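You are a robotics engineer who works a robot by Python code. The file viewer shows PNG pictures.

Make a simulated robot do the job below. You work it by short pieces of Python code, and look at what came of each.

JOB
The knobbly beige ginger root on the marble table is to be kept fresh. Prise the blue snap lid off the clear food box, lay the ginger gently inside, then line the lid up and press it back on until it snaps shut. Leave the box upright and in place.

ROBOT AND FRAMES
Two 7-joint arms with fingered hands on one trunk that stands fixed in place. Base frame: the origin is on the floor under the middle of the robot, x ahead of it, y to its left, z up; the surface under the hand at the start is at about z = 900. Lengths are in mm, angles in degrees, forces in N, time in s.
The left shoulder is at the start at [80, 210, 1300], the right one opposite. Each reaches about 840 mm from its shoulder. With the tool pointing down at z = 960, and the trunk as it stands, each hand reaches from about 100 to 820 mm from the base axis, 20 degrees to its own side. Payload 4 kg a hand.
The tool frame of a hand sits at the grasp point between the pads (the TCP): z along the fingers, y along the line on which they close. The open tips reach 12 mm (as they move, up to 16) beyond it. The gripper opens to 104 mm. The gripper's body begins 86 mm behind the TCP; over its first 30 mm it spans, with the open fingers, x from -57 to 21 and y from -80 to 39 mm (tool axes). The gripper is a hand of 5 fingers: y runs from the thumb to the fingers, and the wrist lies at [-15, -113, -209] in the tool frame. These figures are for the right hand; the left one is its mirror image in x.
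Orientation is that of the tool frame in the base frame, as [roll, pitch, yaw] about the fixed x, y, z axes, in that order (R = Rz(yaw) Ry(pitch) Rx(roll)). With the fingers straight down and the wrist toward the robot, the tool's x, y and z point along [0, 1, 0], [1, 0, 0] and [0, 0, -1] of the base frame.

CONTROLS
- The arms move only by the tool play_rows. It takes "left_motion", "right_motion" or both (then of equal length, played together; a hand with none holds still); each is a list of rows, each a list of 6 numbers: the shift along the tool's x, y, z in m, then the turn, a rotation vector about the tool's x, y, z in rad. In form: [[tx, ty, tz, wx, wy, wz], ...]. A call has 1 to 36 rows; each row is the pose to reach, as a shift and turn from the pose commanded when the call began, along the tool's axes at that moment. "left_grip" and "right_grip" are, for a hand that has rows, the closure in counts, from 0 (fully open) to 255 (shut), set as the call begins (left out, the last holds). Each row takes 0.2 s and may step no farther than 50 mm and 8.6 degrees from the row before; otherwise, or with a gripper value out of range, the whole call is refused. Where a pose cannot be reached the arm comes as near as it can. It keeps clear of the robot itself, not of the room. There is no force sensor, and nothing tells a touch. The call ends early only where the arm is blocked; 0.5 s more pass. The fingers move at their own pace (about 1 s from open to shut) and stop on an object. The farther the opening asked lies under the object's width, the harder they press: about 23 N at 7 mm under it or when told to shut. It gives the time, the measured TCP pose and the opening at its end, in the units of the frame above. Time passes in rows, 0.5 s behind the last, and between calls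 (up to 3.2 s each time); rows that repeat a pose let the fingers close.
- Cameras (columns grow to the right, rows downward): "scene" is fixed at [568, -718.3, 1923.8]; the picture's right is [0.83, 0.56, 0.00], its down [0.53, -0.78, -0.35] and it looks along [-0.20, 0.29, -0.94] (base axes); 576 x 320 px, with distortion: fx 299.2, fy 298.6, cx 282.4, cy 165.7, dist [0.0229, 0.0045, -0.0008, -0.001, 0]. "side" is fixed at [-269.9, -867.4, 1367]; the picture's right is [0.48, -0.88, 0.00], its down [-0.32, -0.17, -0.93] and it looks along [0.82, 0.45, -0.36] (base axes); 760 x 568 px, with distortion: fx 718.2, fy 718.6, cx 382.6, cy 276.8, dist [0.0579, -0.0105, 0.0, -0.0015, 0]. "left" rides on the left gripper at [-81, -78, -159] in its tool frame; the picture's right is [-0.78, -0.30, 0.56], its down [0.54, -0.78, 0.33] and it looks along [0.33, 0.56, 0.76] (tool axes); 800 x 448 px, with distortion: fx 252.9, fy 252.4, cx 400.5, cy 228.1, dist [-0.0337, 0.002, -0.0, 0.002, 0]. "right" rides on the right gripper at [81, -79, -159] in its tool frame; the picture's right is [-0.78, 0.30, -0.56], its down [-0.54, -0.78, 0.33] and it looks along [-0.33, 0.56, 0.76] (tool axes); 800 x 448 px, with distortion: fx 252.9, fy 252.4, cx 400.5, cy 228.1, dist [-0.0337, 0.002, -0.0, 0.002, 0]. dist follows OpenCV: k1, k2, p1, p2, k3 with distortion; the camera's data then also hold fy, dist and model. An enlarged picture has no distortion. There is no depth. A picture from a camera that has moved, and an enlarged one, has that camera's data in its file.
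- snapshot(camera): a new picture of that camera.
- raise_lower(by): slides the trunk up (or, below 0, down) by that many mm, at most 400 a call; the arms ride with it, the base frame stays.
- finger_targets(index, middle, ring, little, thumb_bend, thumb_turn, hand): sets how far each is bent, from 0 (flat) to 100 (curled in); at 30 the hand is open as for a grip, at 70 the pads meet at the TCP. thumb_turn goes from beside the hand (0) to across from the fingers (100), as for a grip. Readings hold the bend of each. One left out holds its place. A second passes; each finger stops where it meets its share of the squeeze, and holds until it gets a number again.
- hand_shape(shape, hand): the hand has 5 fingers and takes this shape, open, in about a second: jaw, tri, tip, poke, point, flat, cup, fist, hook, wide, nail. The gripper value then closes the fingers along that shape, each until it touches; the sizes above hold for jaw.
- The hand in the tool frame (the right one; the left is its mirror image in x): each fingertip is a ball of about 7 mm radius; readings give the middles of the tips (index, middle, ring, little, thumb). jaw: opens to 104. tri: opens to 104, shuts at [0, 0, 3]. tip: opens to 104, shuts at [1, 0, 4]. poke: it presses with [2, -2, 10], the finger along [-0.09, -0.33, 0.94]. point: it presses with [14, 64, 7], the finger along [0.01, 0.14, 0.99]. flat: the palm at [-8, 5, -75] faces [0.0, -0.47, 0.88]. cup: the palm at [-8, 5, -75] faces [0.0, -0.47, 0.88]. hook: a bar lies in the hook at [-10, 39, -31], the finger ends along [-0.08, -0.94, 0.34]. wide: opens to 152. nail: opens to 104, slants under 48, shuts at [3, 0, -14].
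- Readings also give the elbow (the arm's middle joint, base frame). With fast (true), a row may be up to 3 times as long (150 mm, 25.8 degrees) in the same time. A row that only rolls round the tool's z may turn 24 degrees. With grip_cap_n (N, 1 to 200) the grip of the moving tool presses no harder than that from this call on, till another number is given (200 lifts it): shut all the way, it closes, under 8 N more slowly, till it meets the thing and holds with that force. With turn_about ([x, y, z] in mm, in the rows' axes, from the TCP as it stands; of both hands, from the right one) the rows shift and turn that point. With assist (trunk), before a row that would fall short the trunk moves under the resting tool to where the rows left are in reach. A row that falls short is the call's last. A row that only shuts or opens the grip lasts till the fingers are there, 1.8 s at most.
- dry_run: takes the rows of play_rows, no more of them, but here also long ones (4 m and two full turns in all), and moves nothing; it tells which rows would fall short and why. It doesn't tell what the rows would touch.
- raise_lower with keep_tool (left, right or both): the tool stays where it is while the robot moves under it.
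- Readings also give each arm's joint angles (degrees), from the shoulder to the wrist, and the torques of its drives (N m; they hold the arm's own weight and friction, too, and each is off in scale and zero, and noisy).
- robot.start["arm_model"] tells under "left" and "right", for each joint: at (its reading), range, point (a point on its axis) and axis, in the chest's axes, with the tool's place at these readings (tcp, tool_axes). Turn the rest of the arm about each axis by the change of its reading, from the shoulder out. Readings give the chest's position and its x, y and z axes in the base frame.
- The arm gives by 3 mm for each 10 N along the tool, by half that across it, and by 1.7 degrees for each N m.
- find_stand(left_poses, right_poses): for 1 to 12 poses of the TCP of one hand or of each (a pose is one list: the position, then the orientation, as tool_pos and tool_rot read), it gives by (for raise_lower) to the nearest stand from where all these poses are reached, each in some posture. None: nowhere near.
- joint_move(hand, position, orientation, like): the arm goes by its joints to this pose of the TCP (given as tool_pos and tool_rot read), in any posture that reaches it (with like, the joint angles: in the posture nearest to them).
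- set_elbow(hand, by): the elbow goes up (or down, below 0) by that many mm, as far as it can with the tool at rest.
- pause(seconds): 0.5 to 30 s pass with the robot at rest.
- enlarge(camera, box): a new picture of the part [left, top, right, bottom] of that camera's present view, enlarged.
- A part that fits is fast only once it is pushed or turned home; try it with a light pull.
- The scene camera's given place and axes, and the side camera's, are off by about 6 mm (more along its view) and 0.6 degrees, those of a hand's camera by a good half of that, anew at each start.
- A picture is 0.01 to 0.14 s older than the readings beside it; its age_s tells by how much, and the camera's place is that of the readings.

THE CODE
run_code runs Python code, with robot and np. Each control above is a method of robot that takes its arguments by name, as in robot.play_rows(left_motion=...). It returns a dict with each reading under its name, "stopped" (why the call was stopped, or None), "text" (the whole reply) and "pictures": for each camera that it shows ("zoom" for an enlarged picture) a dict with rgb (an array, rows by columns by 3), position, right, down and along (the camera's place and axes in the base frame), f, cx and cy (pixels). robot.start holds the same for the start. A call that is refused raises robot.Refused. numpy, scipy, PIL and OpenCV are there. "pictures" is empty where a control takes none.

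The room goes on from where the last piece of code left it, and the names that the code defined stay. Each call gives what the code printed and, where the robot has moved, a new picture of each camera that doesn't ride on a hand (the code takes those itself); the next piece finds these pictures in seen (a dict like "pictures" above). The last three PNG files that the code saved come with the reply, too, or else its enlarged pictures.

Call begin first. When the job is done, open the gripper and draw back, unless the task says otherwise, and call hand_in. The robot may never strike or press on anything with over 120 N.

Request:
begin()

```text
The code runs in /workdir/runs/start0.
clock: 0.0
left_tool_pos: [490.9, -58.7, 1257.5]
left_tool_rot: [-180.0, -0.1, 90.1]
left_width: 103.3
left_shape: jaw
left_bend: [30.0, 30.0, 30.0, 30.0, 30.0, 97.0]
left_fingertips: [[-5.9, 57.9, 2.6], [11.2, 58.8, 3.8], [27.7, 59.8, 0.0], [42.9, 56.7, -18.5], [0.6, -59.7, 0.8]]
left_joint angles: [-2.4, 94.4, -58.9, 83.1, 50.2, -112.9, 67.8]
left_joint torques: [0.09, 12.34, 4.42, 2.11, -0.76, 0.32, -0.21]
left_elbow: [382.0, 215.4, 1312.0]
right_tool_pos: [389.0, -447.3, 1257.6]
right_tool_rot: [-179.9, 0.0, 90.0]
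right_width: 103.8
right_shape: jaw
right_bend: [30.0, 30.0, 30.0, 30.0, 30.0, 97.0]
right_fingertips: [[6.1, 58.5, 2.8], [-11.2, 58.8, 4.4], [-27.6, 58.7, -0.2], [-42.8, 57.5, -18.6], [0.4, -59.7, 2.1]]
right_joint angles: [85.5, 79.9, -38.9, 99.4, 81.2, -104.8, 4.3]
right_joint torques: [-0.37, 9.29, 6.82, 1.1, -0.04, 1.13, 0.0]
right_elbow: [91.7, -501.1, 1230.9]
trunk travel left (down, up): [-675.0, 165.0]
chest position: [3.5, -1.8, 1299.1]
chest axes: [[1.0, 0.0002, -0.0023], [-0.0002, 1.0, 0.0016], [0.0023, -0.0016, 1.0]]
at 0 s; pictures: scene, side
```

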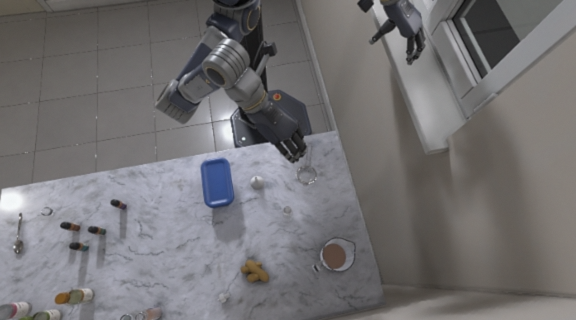

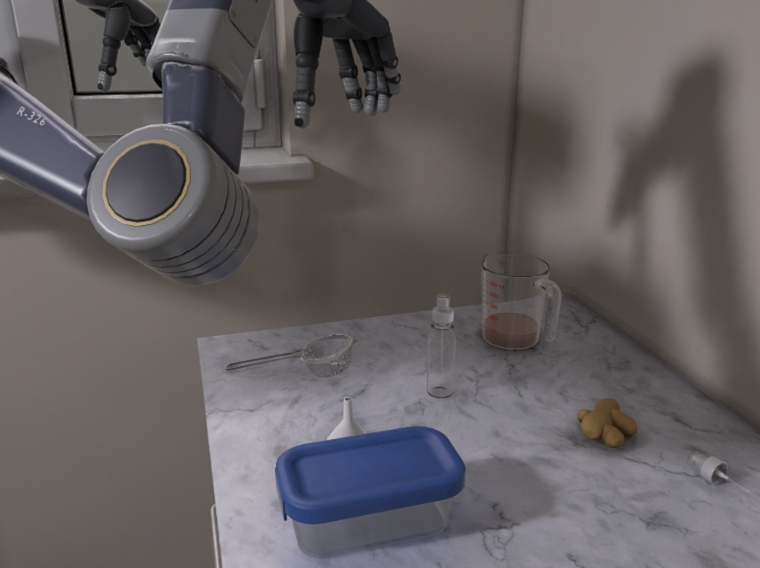

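```python
import cv2, json
from PIL import Image
print(robot.start.keys())
print(robot.start['arm_model'])
print({k:v for k,v in robot.start['pictures']['scene'].items() if k!='rgb'})
print({k:v for k,v in robot.start['pictures']['side'].items() if k!='rgb'})
r=robot.enlarge(camera='side',box=[250,380,500,568]); print(r['text'])
r=robot.enlarge(camera='scene',box=[170,140,290,230])
r=robot.enlarge(camera='side',box=[540,370,680,475])
```

```text
dict_keys(['stopped', 'text', 'clock', 'left_tool_pos', 'left_tool_rot', 'left_width', 'left_shape', 'left_bend', 'left_fingertips', 'left_joint angles', 'left_joint torques', 'left_elbow', 'right_tool_pos', 'right_tool_rot', 'right_width', 'right_shape', 'right_bend', 'right_fingertips', 'right_joint angles', 'right_joint torques', 'right_elbow', 'trunk travel left (down, up)', 'chest position', 'chest axes', 'pictures', 'arm_model'])
{'left': {'at': [-2.38, 94.38, -58.9, 83.1, 50.19, -112.89, 67.76], 'range': [[-107.0, 107.0], [-66.0, 124.0], [-147.0, 147.0], [2.0, 147.0], [-164.0, 164.0], [-115.0, 115.0], [-172.0, 172.0]], 'point': [[76.8, 212.2, 69.9], [77.0, 212.1, -0.1], [166.6, 208.3, 7.0], [377.3, 216.7, 13.2], [361.6, 133.7, 63.0], [370.5, -40.1, 169.5], [412.8, -40.1, 113.7]], 'axis': [[-0.0023, 0.0016, 1.0], [-0.0416, -0.9991, 0.0015], [-0.996, 0.0413, -0.0787], [0.0458, -0.5201, -0.8529], [-0.044, 0.8519, -0.5219], [-0.7373, -0.3802, -0.5585], [-0.604, 0.0005, 0.797]], 'slides': [False, False, False, False, False, False, False], 'tcp': [484.6, -55.3, -39.4], 'tool_axes': [[-0.0011, 1.0, -0.0015], [1.0, 0.0011, 0.0027], [0.0027, -0.0015, -1.0]]}, 'right': {'at': [85.48, 79.85, -38.86, 99.38, 81.19, -104.8, 4.35], 'range': [[-107.0, 107.0], [-66.0, 124.0], [-147.0, 147.0], [2.0, 147.0], [-164.0, 164.0], [-115.0, 115.0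], [-172.0, 172.0]], 'point': [[76.8, -207.8, 70.6], [77.0, -207.9, 0.6], [84.0, -296.3, -15.1], [87.7, -500.7, -67.1], [142.9, -473.8, 9.3], [268.1, -458.5, 169.7], [310.4, -458.6, 114.0]], 'axis': [[0.0023, -0.0016, -1.0], [-0.9969, -0.0788, -0.0022], [0.078, -0.9816, -0.1744], [-0.769, -0.1706, 0.6161], [0.6133, 0.075, 0.7863], [0.0605, -0.997, 0.0479], [0.6047, -0.0016, -0.7964]], 'slides': [False, False, False, False, False, False, False], 'tcp': [382.3, -444.0, -39.1], 'tool_axes': [[-0.0001, 1.0, -0.0021], [1.0, 0.0001, 0.0037], [0.0037, -0.0021, -1.0]]}}
{'position': array([ 568. , -718.3, 1923.8]), 'right': array([0.8283, 0.5603, 0.    ]), 'down': array([ 0.5252, -0.7765, -0.3482]), 'along': array([-0.1951,  0.2884, -0.9374]), 'f': 299.2, 'cx': 282.4, 'cy': 165.7, 'fy': 298.6, 'dist': array([ 0.0229,  0.0045, -0.0008, -0.001 ,  0.    ]), 'model': 'radial', 'age_s': 0.103}
{'position': array([-269.9, -867.4, 1367. ]), 'right': array([ 0.4835, -0.8753,  0.    ]), 'down': array([-0.3155, -0.1743, -0.9328]), 'along': array([ 0.8165,  0.451 , -0.3604]), 'f': 718.2, 'cx': 382.6, 'cy': 276.8, 'fy': 718.6, 'dist': array([ 0.0579, -0.0105,  0.    , -0.0015,  0.    ]), 'model': 'radial', 'age_s': 0.117}
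3.05 times; it has an f, cx and cy of its own
at 0 s; pictures: 002_zoom.png, 003_zoom.png, 004_zoom.png
```

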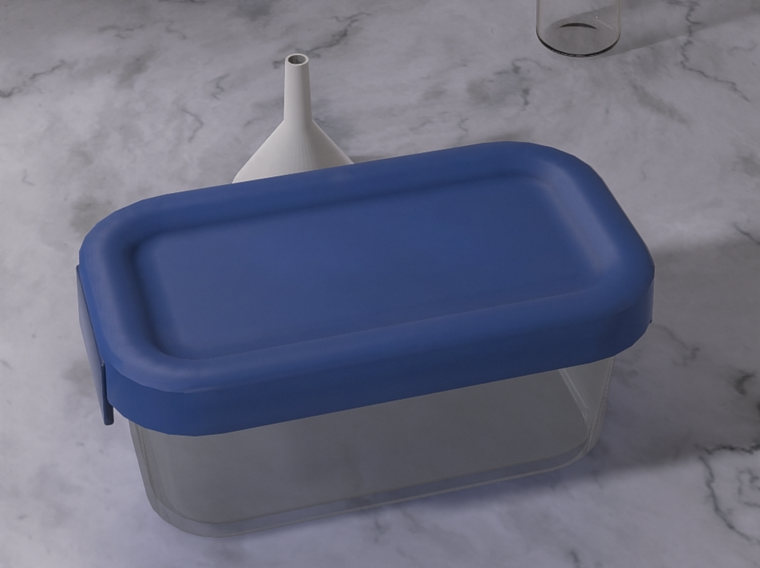

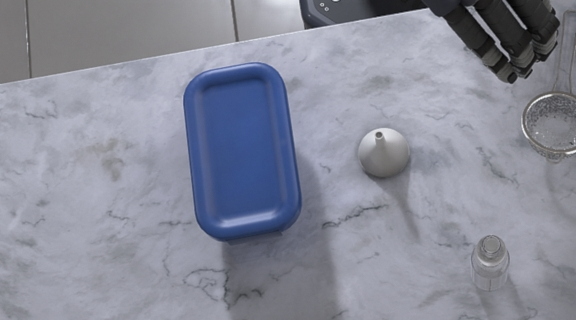

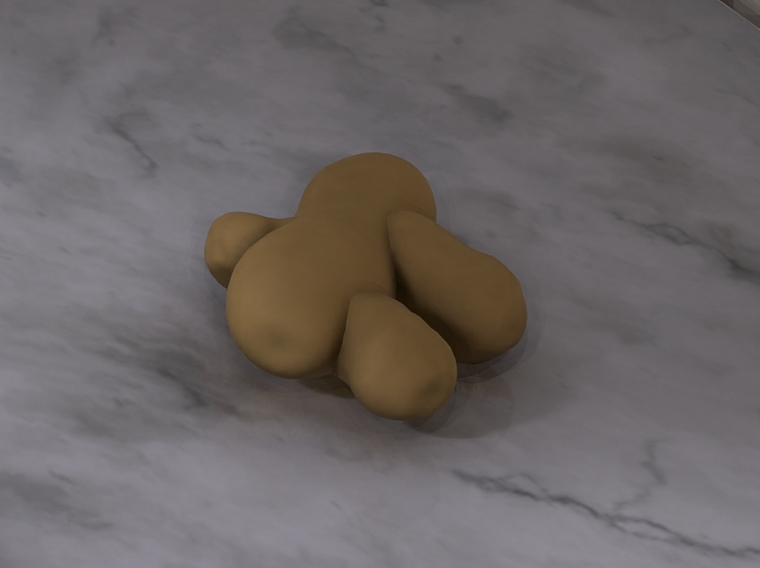

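```python
from scipy.spatial.transform import Rotation as Rot
np.set_printoptions(precision=2,suppress=True,linewidth=160)
def Kof(c): return np.array([[c['f'],0,c['cx']],[0,c.get('fy',c['f']) or c['f'],c['cy']],[0,0,1.]])
def Dof(c):
    d=c.get('dist'); return np.zeros(5) if d is None else np.array(d,float)
def Rc(c): return np.array([c['right'],c['down'],c['along']],float).T
def ray(c,u,v):
    p=cv2.undistortPoints(np.array([[[u,v]]],float),Kof(c),Dof(c))[0,0]
    d=Rc(c)@np.array([p[0],p[1],1.]); return np.array(c['position'],float), d/np.linalg.norm(d)
def onz(c,u,v,z):
    o,d=ray(c,u,v); return o+d*(z-o[2])/d[2]
def proj(c,P):
    P=np.atleast_2d(np.array(P,float)); q=(P-np.array(c['position']))@Rc(c)
    uv,_=cv2.projectPoints(q.reshape(-1,1,3),np.zeros(3),np.zeros(3),Kof(c),Dof(c)); return uv.reshape(-1,2)
def tri(*obs):
    A=np.zeros((3,3));b=np.zeros(3);rs=[]
    for c,u,v in obs:
        o,d=ray(c,u,v);M=np.eye(3)-np.outer(d,d);A+=M;b+=M@o;rs.append((o,M))
    p=np.linalg.solve(A,b); return p,[float(np.linalg.norm(M@(p-o))) for o,M in rs]
S0=robot.start['pictures']['scene']; D0=robot.start['pictures']['side']
zd=robot.enlarge(camera='side',box=[250,380,500,568])['pictures']['zoom']
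zs=robot.enlarge(camera='scene',box=[170,140,290,230])['pictures']['zoom']
print({k:v for k,v in zs.items() if k!='rgb'})
print('funnel top',tri((zd,297,60),(zs,379,134)))
print('bottle top',tri((D0,443,296),(zs,491,243)))
print('lid centre',tri((zd,365,258),(zs,241,146)))
print('ginger',tri((D0,606,421),(S0,255,271)))
print('table corner',tri((D0,197,338),(S0,338,131)))
for z in (960,970,980):
    print(z,[onz(zs,*p,z) for p in [(184,100),(283,85),(197,220),(301,205),(228,64),(252,236)]])
```

```text
{'position': array([ 568. , -718.3, 1923.8]), 'right': array([0.83, 0.56, 0.  ]), 'down': array([ 0.53, -0.78, -0.35]), 'along': array([-0.2 ,  0.29, -0.94]), 'f': 1062.2, 'cx': 473.1, 'cy': 91.3, 'age_s': 0.103}
funnel top (array([ 315.11, -504.25,  956.39]), [3.160323895267226, 3.1603238952672825])
bottle top (array([ 470.8 , -545.78, 1030.5 ]), [3.455346900055928, 3.4553469000559875])
lid centre (array([ 215.94, -589.02,  963.39]), [2.7788831088961743, 2.7788831088961965])
ginger (array([ 485.31, -749.15,  910.56]), [3.487192833307132, 3.48719283330728])
table corner (array([ 448.27, -158.96,  892.07]), [4.226483937222279, 4.226483937222246])
960 [array([ 141.34, -585.51,  960.  ]), array([ 211.  , -519.71,  960.  ]), array([ 226.82, -670.41,  960.  ]), array([ 297.96, -605.08,  960.  ]), array([ 153.05, -532.41,  960.  ]), array([ 278.35, -653.72,  960.  ])]
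970 [array([ 145.76, -586.89,  970.  ]), array([ 214.71, -521.77,  970.  ]), array([ 230.36, -670.91,  970.  ]), array([ 300.76, -606.25,  970.  ]), array([ 157.36, -534.34,  970.  ]), array([ 281.36, -654.39,  970.  ])]
980 [array([ 150.19, -588.27,  980.  ]), array([ 218.41, -523.83,  980.  ]), array([ 233.9, -671.4,  980. ]), array([ 303.57, -607.43,  980.  ]), array([ 161.67, -536.27,  980.  ]), array([ 284.36, -655.06,  980.  ])]
at 0 s; pictures: 005_zoom.png, 006_zoom.png
```

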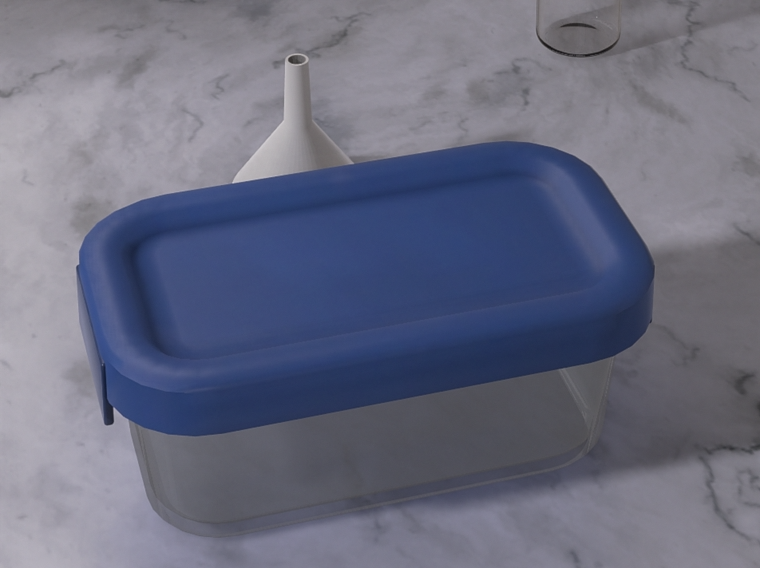

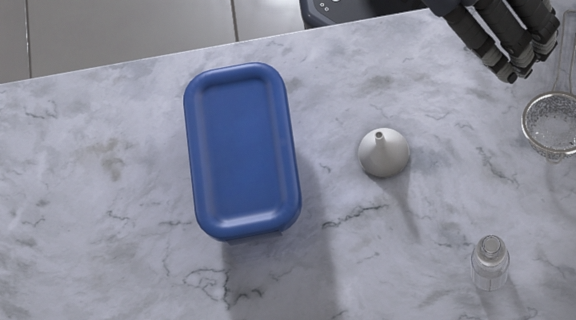

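```python
def save(c,name): Image.fromarray(np.asarray(c['rgb']).astype(np.uint8)).save(name)
L0=robot.snapshot(camera='left')['pictures']['left']; R0=robot.snapshot(camera='right')['pictures']['right']
save(L0,'l.png'); save(R0,'r.png')
Image.fromarray(S0['rgb']).resize((1440,800),Image.LANCZOS).save('s.png')
print({k:v for k,v in R0.items() if k!='rgb'})
for p in [(300,30),(314,90),(326,130)]: print('floor/wall',onz(S0,*p,0))
for p in [(338,131),(382,290),(0,190),(230,150)]: print('table',onz(S0,*p,897))
print('sill',tri((S0,425,152),(D0,313,163)))
```

```text
{'position': array([ 309.3, -366.4, 1416.1]), 'right': array([ 0.3 , -0.78,  0.56]), 'down': array([-0.78, -0.54, -0.33]), 'along': array([ 0.56, -0.33, -0.76]), 'f': 252.9, 'cx': 400.5, 'cy': 228.1, 'fy': 252.4, 'dist': array([-0.03,  0.  , -0.  ,  0.  ,  0.  ]), 'model': 'radial', 'age_s': 0.032}
floor/wall [-378.37  939.18    0.  ]
floor/wall [ 23.05 513.77   0.  ]
floor/wall [273.38 275.5    0.  ]
table [ 450.97 -165.89  897.  ]
table [ 849.86 -573.62  897.  ]
table [ -405.74 -1026.25   897.  ]
table [ 157.41 -460.05  897.  ]
sill (array([ 720.58, -191.71, 1108.2 ]), [4.419366124217568, 4.419366124217569])
at 0 s; pictures: l.png, r.png, s.png
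```

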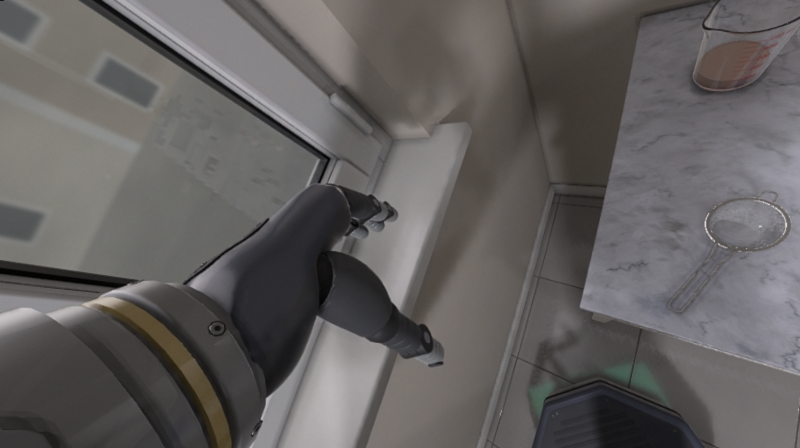

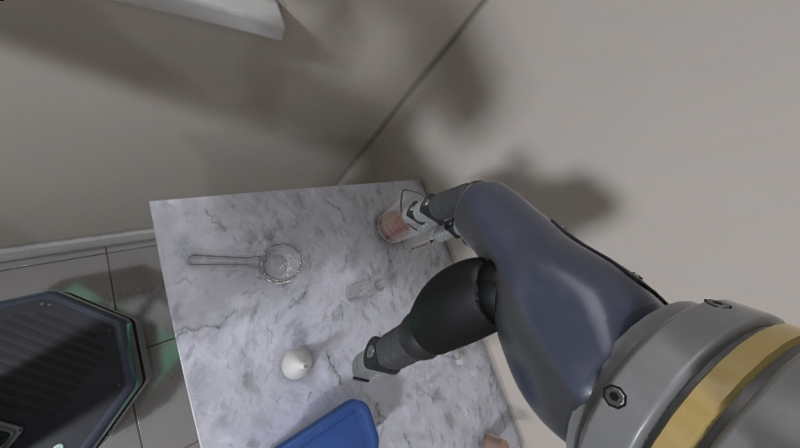

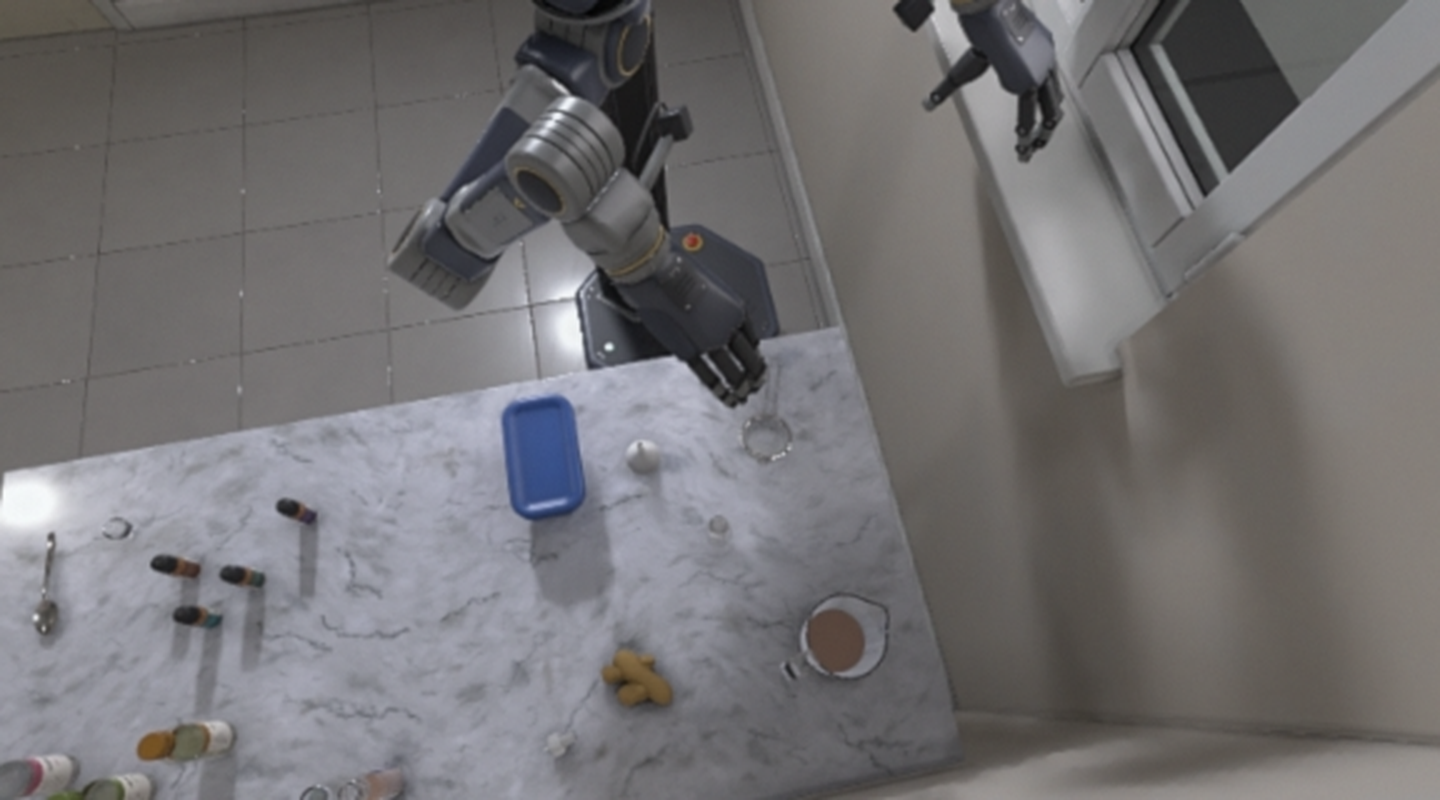

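```python
U=np.array([1,-1,0])/2**.5; V=np.array([1,1,0])/2**.5; Z=np.array([0,0,1.])
def W(u,v,z): return u*U+v*V+z*Z
def uvz(p): p=np.array(p,float); return np.array([p@U,p@V,p[2]])
def rpy2R(r): return Rot.from_euler('xyz',r,degrees=True).as_matrix()
def R2rpy(R): return Rot.from_matrix(R).as_euler('xyz',degrees=True)
def Ryz(y,z):
    z=np.array(z,float);z/=np.linalg.norm(z);y=np.array(y,float);y=y-z*(y@z);y/=np.linalg.norm(y);return np.array([np.cross(y,z),y,z]).T
def rot(ax,deg): ax=np.array(ax,float); return Rot.from_rotvec(ax/np.linalg.norm(ax)*np.radians(deg)).as_matrix()
last=robot.start
CMD={}
def meas(h,r=None):
    r=r or last; return np.array(r[h+'_tool_pos'],float),rpy2R(r[h+'_tool_rot'])
def sync(h): CMD[h]=meas(h)
sync('left');sync('right')
def pose6(p,R): return [float(x) for x in list(p)+list(R2rpy(R))]
def mkrows(h,wps,step=30,astep=6,start=None):
    p0,R0_=start or CMD[h]; rows=[]; pa,Ra=p0,R0_
    for p,R in wps:
        p=np.array(p,float); rv=Rot.from_matrix(Ra.T@R).as_rotvec()
        n=max(1,int(np.ceil(np.linalg.norm(p-pa)/step-1e-6)),int(np.ceil(np.degrees(np.linalg.norm(rv))/astep-1e-6)))
        for i in range(1,n+1):
            pi=pa+(p-pa)*i/n; Ri=Ra@Rot.from_rotvec(rv*i/n).as_matrix()
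            rows.append((pi,Ri))
        pa,Ra=p,R
    return rows
def rel(h,rows):
    p0,R0_=CMD[h]
    return [[float(x) for x in list(R0_.T@(p-p0)/1000)+list(Rot.from_matrix(R0_.T@R).as_rotvec())] for p,R in rows]
def rep(h,r=None):
    r=r or last; p,R=meas(h,r)
    e=p-CMD[h][0]; ea=np.degrees(Rot.from_matrix(R@CMD[h][1].T).as_rotvec())
    print(h,'t',r['clock'],'uvz',uvz(p),'err',uvz(e),'aerr',uvz(ea),'w',r[h+'_width'],'stop',r['stopped'])
    print('   q',r[h+'_joint angles'],'elb',uvz(r[h+'_elbow']),'tau',r[h+'_joint torques'],'chest z',r['chest position'][2])
def go(h,wps,step=30,astep=6,grip=None,hold=0,quiet=False,**kw):
    global last
    if isinstance(wps,tuple): wps=[wps]
    rows=mkrows(h,wps,step,astep); rows+= [rows[-1]]*hold
    while rows:
        ch,rows=rows[:36],rows[36:]
        a={h+'_motion':rel(h,ch)}; a.update(kw)
        if grip is not None: a[h+'_grip']=int(grip)
        last=robot.play_rows(**a); CMD[h]=ch[-1]
        if last['stopped']:
            print('STOPPED',last['text']); break
    if not quiet: rep(h)
    return last
def dry(h,wps,step=30,astep=6):
    if isinstance(wps,tuple): wps=[wps]
    rows=mkrows(h,wps,step,astep)
    r=robot.dry_run(**{h+'_motion':rel(h,rows[:36])}); print(len(rows),r['text']); return r
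def snap(cam,name=None):
    c=robot.snapshot(camera=cam)['pictures'][cam]
    if name: save(c,name)
    return c
def zoom(cam,box,name=None):
    c=robot.enlarge(camera=cam,box=[int(b) for b in box])['pictures']['zoom']
    if name: save(c,name)
    return c
AM=robot.start['arm_model']
def fk(h,q,chest):
    m=AM[h]; R=np.eye(3); t=np.zeros(3); pts=[]
    for i in range(7):
        a=np.array(m['axis'][i]); p=np.array(m['point'][i]); Ri=rot(a,q[i]-m['at'][i])
        pts.append(R@p+t+chest)
        t=R@(p-Ri@p)+t; R=R@Ri
    return np.array(pts),R@np.array(m['tcp'])+t+chest,R@np.array(m['tool_axes']).T
print(fk('left',last['left_joint angles'],np.array(last['chest position'])))
for y,nm in ((V,'+v'),(-V,'-v'),(U,'+u')):
    R=Ryz(y,-Z); print(nm, robot.find_stand(right_poses=[pose6(W(572,-265,960),R),pose6(W(572,-265,1080),R)])['text'])
    dry('right',(W(572,-265,1120),R))
print('ginger',uvz([485,-749,910]))
```

```text
(array([[  80.3 ,  210.4 , 1369.  ],
       [  80.5 ,  210.3 , 1299.  ],
       [ 170.1 ,  206.47, 1306.13],
       [ 380.8 ,  214.8 , 1312.4 ],
       [ 365.05,  131.8 , 1362.2 ],
       [ 373.85,  -42.  , 1468.71],
       [ 416.16,  -42.01, 1412.91]]), array([ 487.98,  -57.24, 1259.83]), array([[-0.,  1.,  0.],
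       [ 1.,  0., -0.],
       [-0.,  0., -1.]]))
+v by: 0.0
9 right hand would fall short: row 9 (row 9: joint 1, 6 at its end (1 is at the shoulder); short by 21.0 mm and 3.0 degrees; the last pose is in reach with the trunk moved by 50.0 mm; with assist the robot looks for a place from which the rows are in reach)
right fingertips at the last pose, as now bent (base frame): [[252.0, -546.0, 1118.0], [265.0, -557.0, 1117.0], [277.0, -569.0, 1121.0], [286.0, -581.0, 1140.0], [173.0, -633.0, 1118.0]]
-v by: 0.0
23 every row is in reach
right fingertips at the last pose, as now bent (base frame): [[178.0, -636.0, 1117.0], [166.0, -625.0, 1116.0], [154.0, -613.0, 1120.0], [144.0, -601.0, 1139.0], [257.0, -549.0, 1119.0]]
+u by: 0.0
9 every row is in reach
right fingertips at the last pose, as now bent (base frame): [[260.0, -628.0, 1118.0], [249.0, -641.0, 1117.0], [237.0, -653.0, 1121.0], [225.0, -662.0, 1140.0], [173.0, -549.0, 1118.0]]
ginger [ 872.57 -186.68  910.  ]
at 0 s; pictures: scene, side
```

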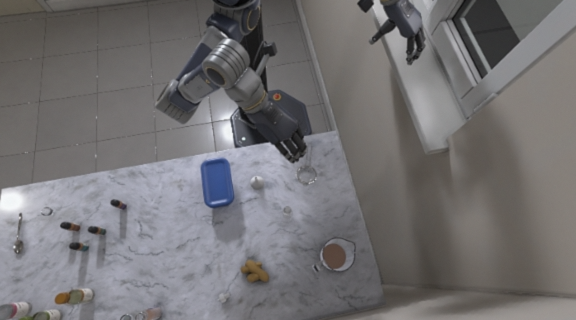

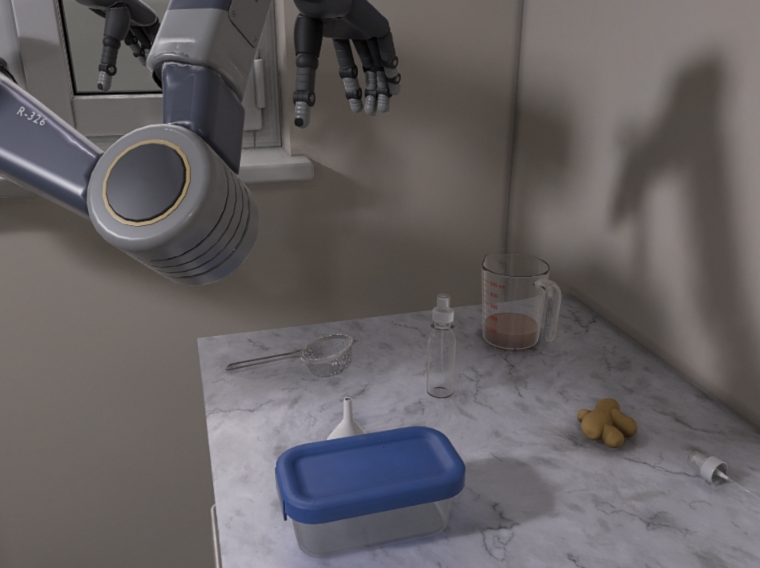

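```python
go('right',(W(600,-290,1120),Ryz(U,-Z)))
R1=snap('right','r.png')
for ysign in (1,-1):
  for pitch in (0,15,30):
    for yaw in (0,-20):
        z=rot(Z,yaw)@(U*np.cos(np.radians(pitch))-Z*np.sin(np.radians(pitch)))
        R=Ryz(rot(Z,yaw)@V*ysign,z)
        print(ysign,pitch,yaw,robot.find_stand(left_poses=[pose6(W(520,-265,930),R)])['text'])
```

```text
right t 3.2 uvz [ 599.56 -289.98 1120.3 ] err [-0.44  0.02  0.3 ] aerr [-0.1  0.2  0.3] w 103.8 stop None
   q [106.0, 49.8, -30.9, 100.7, 43.3, -103.0, -6.6] elb [ 302.57 -285.74 1095.6 ] tau [-1.0, 9.53, 5.09, 3.39, 0.17, 1.02, 0.05] chest z 1298.7
code5:9: UserWarning: Gimbal lock detected. Setting third angle to zero since it is not possible to uniquely determine all angles.
  print(ysign,pitch,yaw,robot.find_stand(left_poses=[pose6(W(520,-265,930),R)])['text'])
1 0 0 by: None
1 0 -20 by: None
1 15 0 by: None
1 15 -20 by: None
1 30 0 by: None
1 30 -20 by: None
-1 0 0 by: None
-1 0 -20 by: -200.0
-1 15 0 by: None
-1 15 -20 by: -200.0
-1 30 0 by: None
-1 30 -20 by: None
at 3 s; pictures: scene, side, r.png
```

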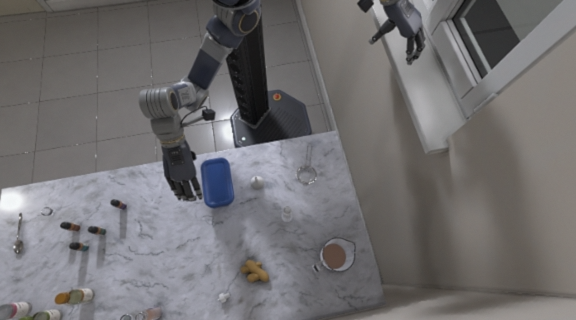

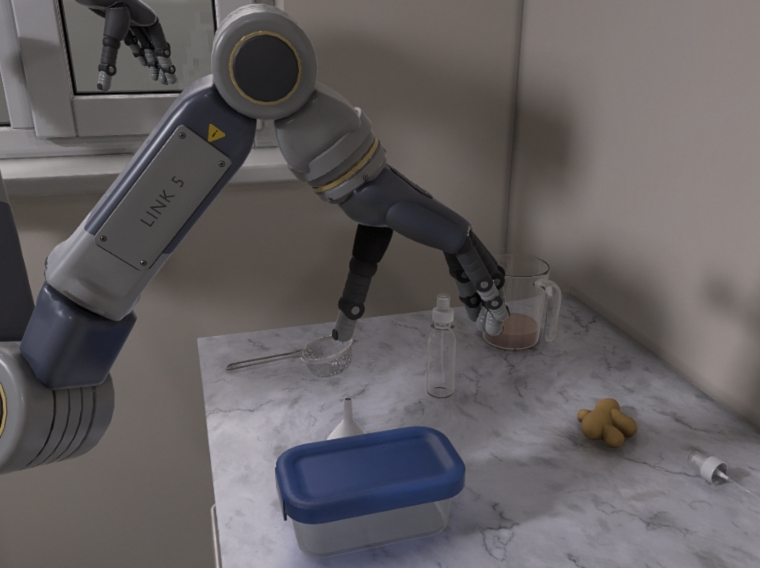

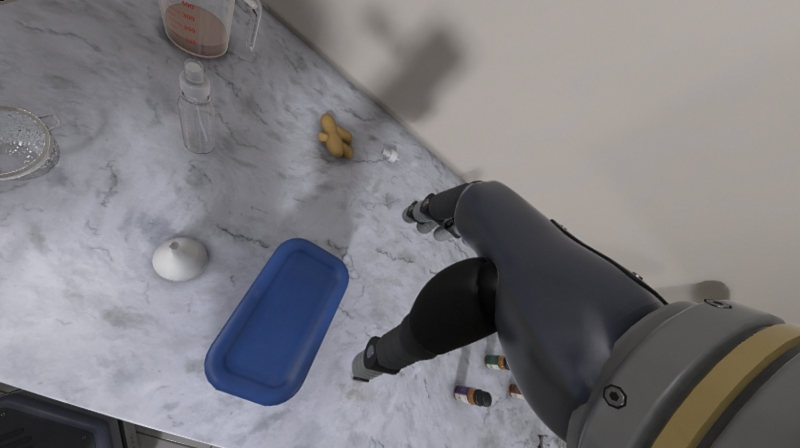

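```python
VIEWS=[]
def view(h='right',name=None):
    r=robot.snapshot(camera=h); c=r['pictures'][h]; p,R=meas(h)
    VIEWS.append((c,p,R,h))
    if name: save(c,name)
    return c
view()
R=Ryz(rot(Z,-45)@U,-Z); go('right',(W(600,-290,1080),R)); view(name='a.png')
R=Ryz(-V,-Z); go('right',(W(580,-290,1080),R)); view(name='b.png')
R=Ryz(-V,-Z); go('right',(W(520,-270,1040),R)); view(name='c.png')
```

```text
right t 5.2 uvz [ 598.5  -290.48 1080.3 ] err [-1.5  -0.48  0.3 ] aerr [0.21 0.07 0.1 ] w 103.8 stop None
   q [89.3, 38.2, -26.2, 106.5, 0.4, -107.8, 26.9] elb [ 318.27 -218.85 1052.9 ] tau [-0.53, 8.85, 3.23, 4.09, -0.32, 0.9, 0.03] chest z 1299.0
right t 7.2 uvz [ 577.71 -289.63 1081.2 ] err [-2.29  0.37  1.2 ] aerr [0.3 0.  0.1] w 104.0 stop None
   q [49.8, 40.4, 11.9, 97.8, -48.9, -115.5, 44.6] elb [ 385.66 -100.41 1058.4 ] tau [0.35, 8.8, -0.69, 4.06, -0.37, 0.77, -0.05] chest z 1300.4
right t 8.3 uvz [ 517.18 -270.68 1040.1 ] err [-2.82 -0.68  0.1 ] aerr [ 0.3 -0.1  0.2] w 104.0 stop None
   q [36.2, 27.4, 26.2, 111.4, -51.7, -112.0, 42.9] elb [ 322.65  -63.85 1026.6 ] tau [0.34, 6.54, -0.84, 3.84, -0.51, 0.69, -0.07] chest z 1300.3
at 8 s; pictures: scene, side, a.png, b.png, c.png
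```

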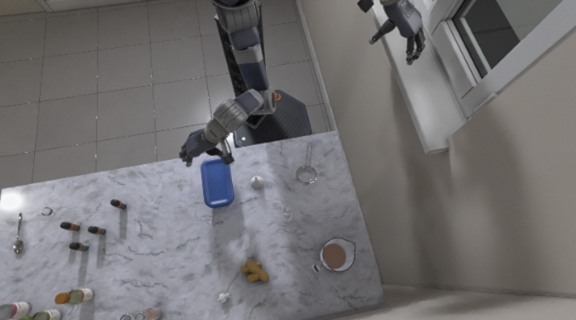

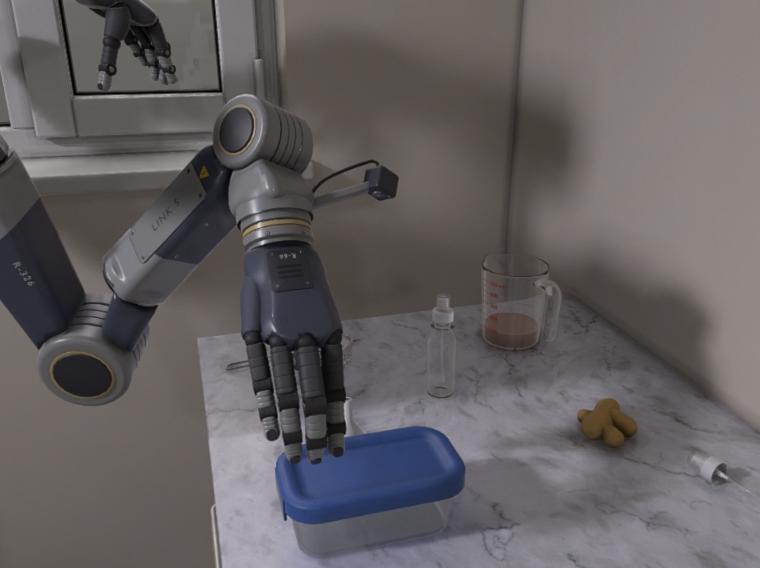

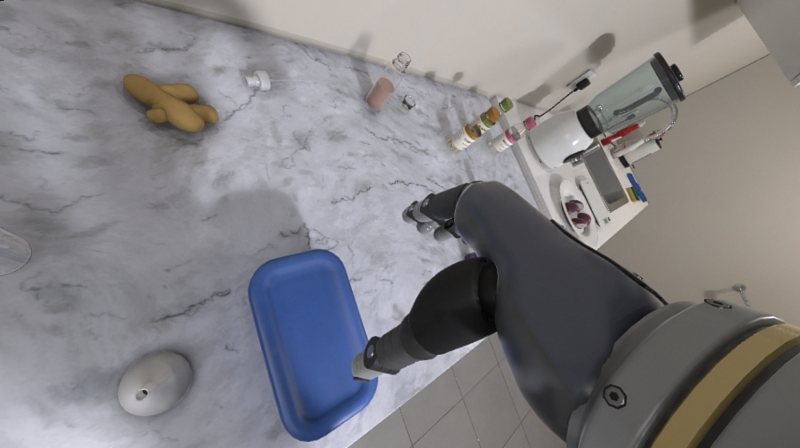

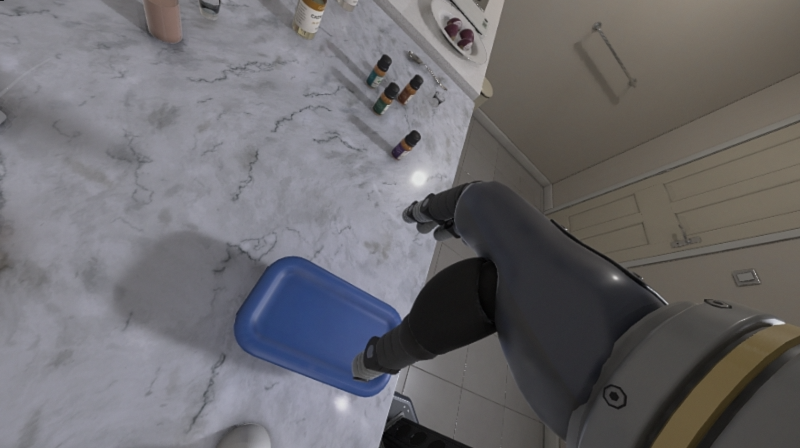

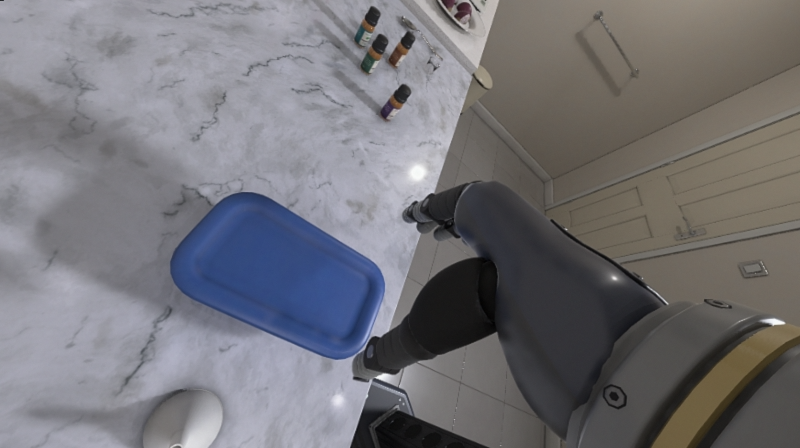

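```python
sync('right')
R=Ryz(rot(Z,-45)@U,-Z); go('right',(W(500,-250,1040),R)); view(name='a.png')
sync('right')
R=Ryz(rot(Z,-20)@U,-Z); go('right',(W(660,-300,1060),R)); view(name='b.png')
ZS=zoom('scene',[150,130,390,320]); ZD=zoom('side',[190,290,760,568]); SC=snap('scene'); SD=snap('side')
```

```text
right t 10.2 uvz [ 500.21 -249.61 1040.2 ] err [0.21 0.39 0.2 ] aerr [-0.42  0.28 -0.2 ] w 104.0 stop None
   q [40.9, 15.1, 29.9, 128.1, -19.1, -104.0, 6.8] elb [ 266.65  -77.57 1005.9 ] tau [-0.79, 3.78, 0.96, 4.61, -0.02, 1.11, 0.05] chest z 1300.2
right t 12.0 uvz [ 661.07 -300.59 1059.1 ] err [ 1.07 -0.59 -0.9 ] aerr [ 0.21 -0.29  0.1 ] w 104.0 stop None
   q [54.2, 42.8, 27.5, 91.9, -8.2, -94.3, -19.6] elb [ 394.99 -113.99 1067.5 ] tau [-1.1, 9.48, -0.5, 5.24, 0.31, 1.21, 0.06] chest z 1299.9
at 12 s; pictures: scene, side, a.png, b.png
```

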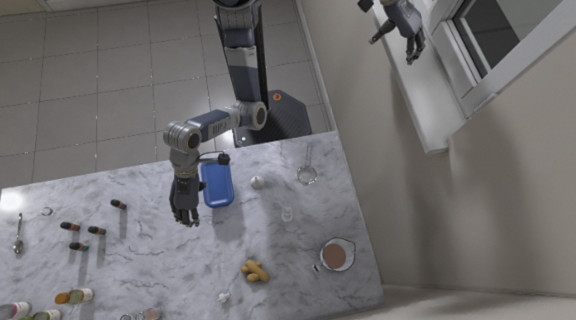

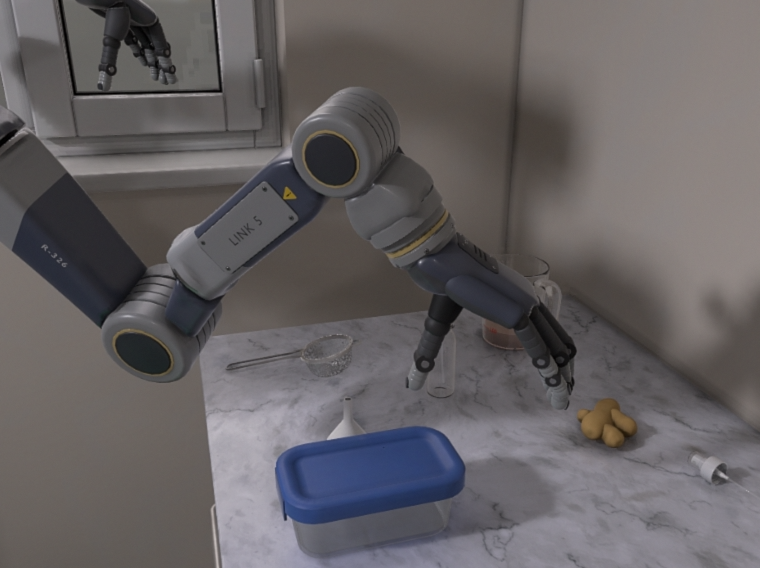

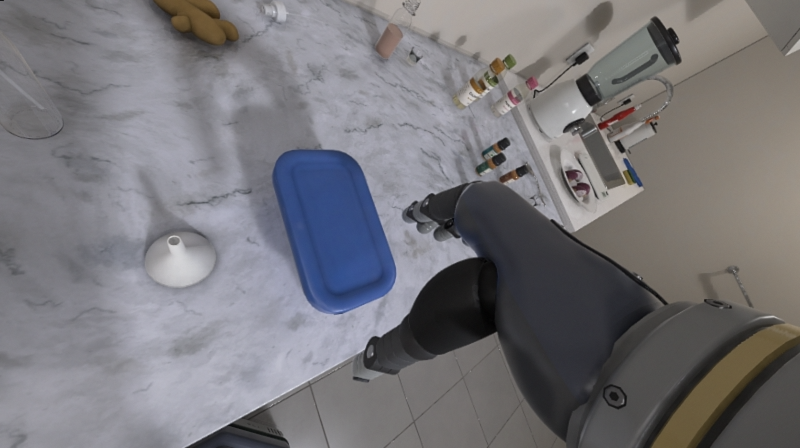

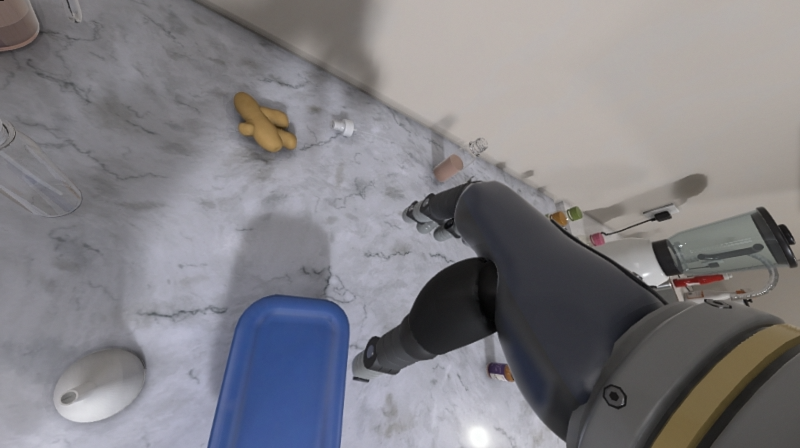

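```python
from scipy.optimize import least_squares
from scipy import ndimage as ndi
u0,u1,v0,v1=440,980,-620,150
def ortho(c,z,ext=(u0,u1,v0,v1),s=1.0):
    us=np.arange(ext[0],ext[1],s); vs=np.arange(ext[2],ext[3],s)
    vv,uu=np.meshgrid(vs,us)
    P=uu[...,None]*U+vv[...,None]*V+z*Z
    q=(P.reshape(-1,3)-c['position'])@Rc(c)
    x=q[:,0]/q[:,2];y=q[:,1]/q[:,2];d=Dof(c);r2=x*x+y*y;k=1+d[0]*r2+d[1]*r2**2
    xd=x*k+2*d[2]*x*y+d[3]*(r2+2*x*x); yd=y*k+d[2]*(r2+2*y*y)+2*d[3]*x*y
    K=Kof(c);mx=(xd*K[0,0]+K[0,2]).reshape(uu.shape).astype(np.float32);my=(yd*K[1,1]+K[1,2]).reshape(uu.shape).astype(np.float32)
    bad=((q[:,2]<10)|(r2>5)).reshape(uu.shape); mx[bad]=-9
    im=cv2.remap(np.asarray(c['rgb']),mx,my,cv2.INTER_CUBIC)
    H,Wd=c['rgb'].shape[:2]
    return im,(mx>2)&(mx<Wd-3)&(my>2)&(my<H-3),mx,my
ZS0=zoom('scene',[150,130,390,320])
cams=[v[0] for v in VIEWS]+[ZS0,SD]
def hp(im):
    g=cv2.cvtColor(im,cv2.COLOR_RGB2GRAY).astype(np.float32); g=np.log(g+10)
    return cv2.GaussianBlur(g,(0,0),1.2)-cv2.GaussianBlur(g,(0,0),6)
O=[ortho(c,900) for c in cams]; HP=[hp(o[0]) for o in O]
def okmask(o):
    im=o[0].astype(int); m=o[1]&(im.mean(2)>75)&((im.max(2)-im.min(2))<32)
    return ndi.binary_erosion(ndi.binary_closing(m,iterations=2),iterations=3)
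OK=[okmask(o) for o in O]
def matches(i,j,hw=20,sr=14):
    out=[]
    for a in range(hw+sr,HP[i].shape[0]-hw-sr,20):
        for b in range(hw+sr,HP[i].shape[1]-hw-sr,20):
            if not OK[i][a-hw:a+hw+1,b-hw:b+hw+1].all() or not OK[j][a-hw:a+hw+1,b-hw:b+hw+1].all(): continue
            res=cv2.matchTemplate(HP[j][a-hw-sr:a+hw+sr+1,b-hw-sr:b+hw+sr+1],HP[i][a-hw:a+hw+1,b-hw:b+hw+1],cv2.TM_CCOEFF_NORMED)
            _,mv,_,(x,y)=cv2.minMaxLoc(res)
            if mv<0.75 or x in(0,2*sr) or y in (0,2*sr): continue
            dx=.5*(res[y,x-1]-res[y,x+1])/(res[y,x-1]-2*mv+res[y,x+1]); dy=.5*(res[y-1,x]-res[y+1,x])/(res[y-1,x]-2*mv+res[y+1,x])
            pi=proj(cams[i],W(u0+a,v0+b,900))[0]; pj=proj(cams[j],W(u0+a+y-sr+dy,v0+b+x-sr+dx,900))[0]
            out.append((i,j,*pi,*pj))
    return out
M=[]
for i in range(len(cams)):
    for j in range(i+1,len(cams)):
        m=matches(i,j); M+=m; print((i,j,len(m)),end=' ')
M=np.array(M)
def und(c,uv): 
    p=cv2.undistortPoints(np.array(uv,float).reshape(-1,1,2),Kof(c),Dof(c)).reshape(-1,2); return np.c_[p,np.ones(len(p))]
ri=np.zeros((len(M),3));rj=ri.copy()
for k,c in enumerate(cams):
    s=M[:,0]==k
    if s.any(): ri[s]=und(c,M[s,2:4])
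    s=M[:,1]==k
    if s.any(): rj[s]=und(c,M[s,4:6])
def corr(c,x):
    c=dict(c); R=Rc(c); c['position']=np.array(c['position'])+R@x[:3]; R=R@Rot.from_rotvec(np.radians(x[3:6])).as_matrix()
    c['right'],c['down'],c['along']=R.T; return c
nV=len(VIEWS)
def camset(x):
    return [corr(corr(cams[k],x[1:7]),x[19+6*k:25+6*k]) for k in range(nV)]+[corr(cams[nV],x[7:13]),corr(cams[nV+1],x[13:19])]
def resid(x):
    cs=camset(x); Ps=np.array([c['position'] for c in cs]); Rs=np.array([Rc(c) for c in cs])
    def hit(idx,r):
        d=np.einsum('nij,nj->ni',Rs[idx],r); o=Ps[idx]; return (o+d*((x[0]-o[:,2])/d[:,2])[:,None])[:,:2]
    e=(hit(M[:,0].astype(int),ri)-hit(M[:,1].astype(int),rj)).ravel()
    e=e/np.sqrt(1+np.abs(e)/1.0)*0.5
    pr=np.r_[x[1:4]/3,x[4:7]/.35,x[7:10]/6,x[10:13]/.6,x[13:16]/6,x[16:19]/.6,(x[19:].reshape(-1,6)/np.array([.5,.5,.5,.12,.12,.12])).ravel()]
    return np.r_[e,pr]
x0=np.zeros(19+6*nV);x0[0]=900
sol=least_squares(resid,x0); X=sol.x
print('\nz',X[0],'hand',X[1:7],'scene',X[7:13],'side',X[13:19]); print(X[19:].reshape(-1,6))
print(np.median(np.abs(resid(x0)[:2*len(M)])),np.median(np.abs(resid(X)[:2*len(M)])))
cov=np.linalg.inv(sol.jac.T@sol.jac); print(np.sqrt(np.diag(cov))[:19])
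CS=camset(X)
Image.fromarray(np.vstack([np.hstack([ortho(CS[k],X[0])[0] for k in (0,1)]),np.hstack([ortho(CS[k],X[0])[0] for k in (6,7)])])).save('o.png')
```

```text
(0, 1, 191) (0, 2, 123) (0, 3, 98) (0, 4, 197) (0, 5, 226) (0, 6, 220) (0, 7, 111) (1, 2, 246) (1, 3, 154) (1, 4, 261) (1, 5, 210) (1, 6, 236) (1, 7, 96) (2, 3, 241) (2, 4, 251) (2, 5, 154) (2, 6, 262) (2, 7, 47) (3, 4, 176) (3, 5, 103) (3, 6, 200) (3, 7, 18) (4, 5, 189) (4, 6, 290) (4, 7, 72) (5, 6, 238) (5, 7, 105) (6, 7, 157) 
z 906.3047147306748 hand [ 3.12 -4.29  5.55 -0.41  0.09 -0.22] scene [ 2.57 -3.13  2.6   0.1   0.08  0.18] side [-0.61 -7.13  3.74 -0.02  0.29 -0.04]
[[ 0.5   0.6  -0.19 -0.06  0.04  0.03]
 [-0.13 -0.41  0.84  0.06 -0.01 -0.05]
 [ 0.26  0.27  0.45 -0.02  0.09 -0.07]
 [ 0.26 -0.06 -0.57 -0.02 -0.08  0.08]
 [-0.13  0.07 -0.04 -0.01  0.01  0.03]
 [-0.67 -0.58 -0.34  0.   -0.05 -0.05]]
0.8586381568200308 0.0613908212937896
[2.95 1.49 0.97 1.91 0.12 0.09 0.15 2.18 2.32 3.22 0.12 0.12 0.18 2.28 2.56 2.19 0.06 0.18 0.08]
at 12 s; pictures: o.png
```

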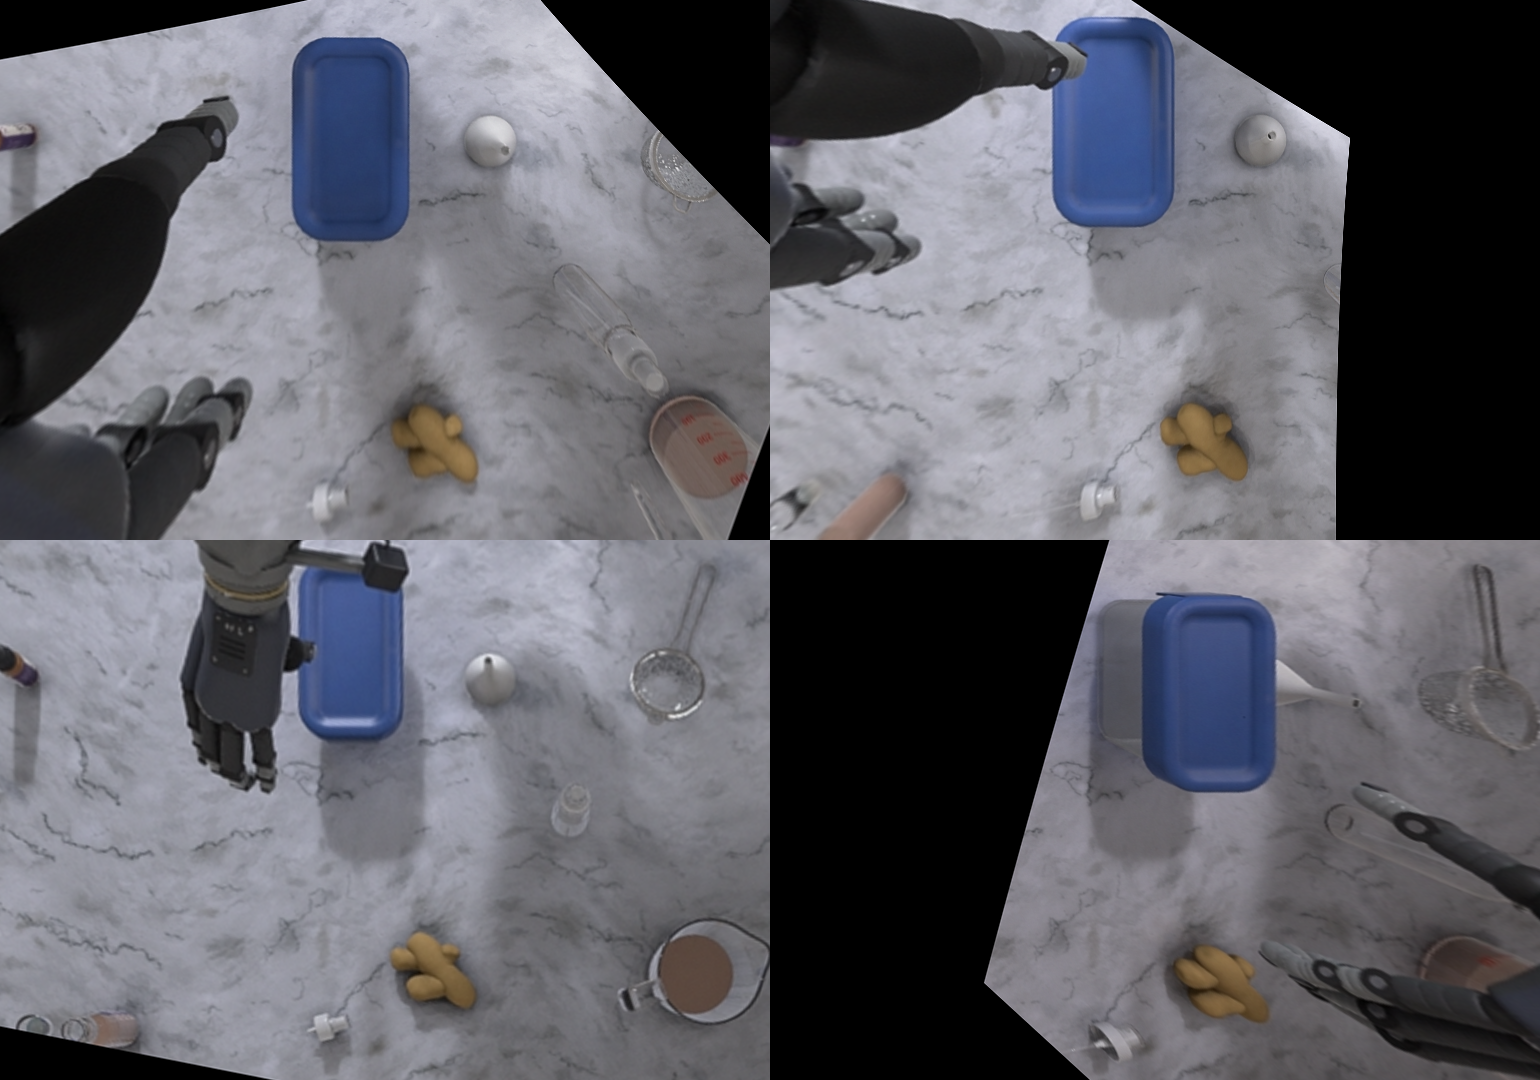

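```python
def Rp(pitch,yaw=0,roll=0):
    # fingers down at pitch 0; pitch swings tool z toward tool y; yaw about Z from y=+U
    return rot(Z,yaw)@Ryz(U,-Z)@rot([1,0,0],-pitch)@rot([0,0,1],roll)
sync('right')
print(uvz(Rp(30)[:,2]))
dry('right',[(W(600,-370,1060),Rp(10,0)),(W(540,-380,1010),Rp(35,0))])
dry('right',[(W(600,-370,1060),Rp(10,-20)),(W(520,-370,1000),Rp(35,-20))])
```

```text
[ 0.5  -0.   -0.87]
9 every row is in reach
right fingertips at the last pose, as now bent (base frame): [[152.0, -681.0, 1042.0], [141.0, -694.0, 1042.0], [127.0, -704.0, 1045.0], [108.0, -706.0, 1060.0], [80.0, -617.0, 976.0]]
9 every row is in reach
right fingertips at the last pose, as now bent (base frame): [[132.0, -671.0, 1032.0], [117.0, -680.0, 1032.0], [101.0, -685.0, 1035.0], [82.0, -680.0, 1050.0], [86.0, -586.0, 966.0]]
at 12 s; pictures: scene, side
```

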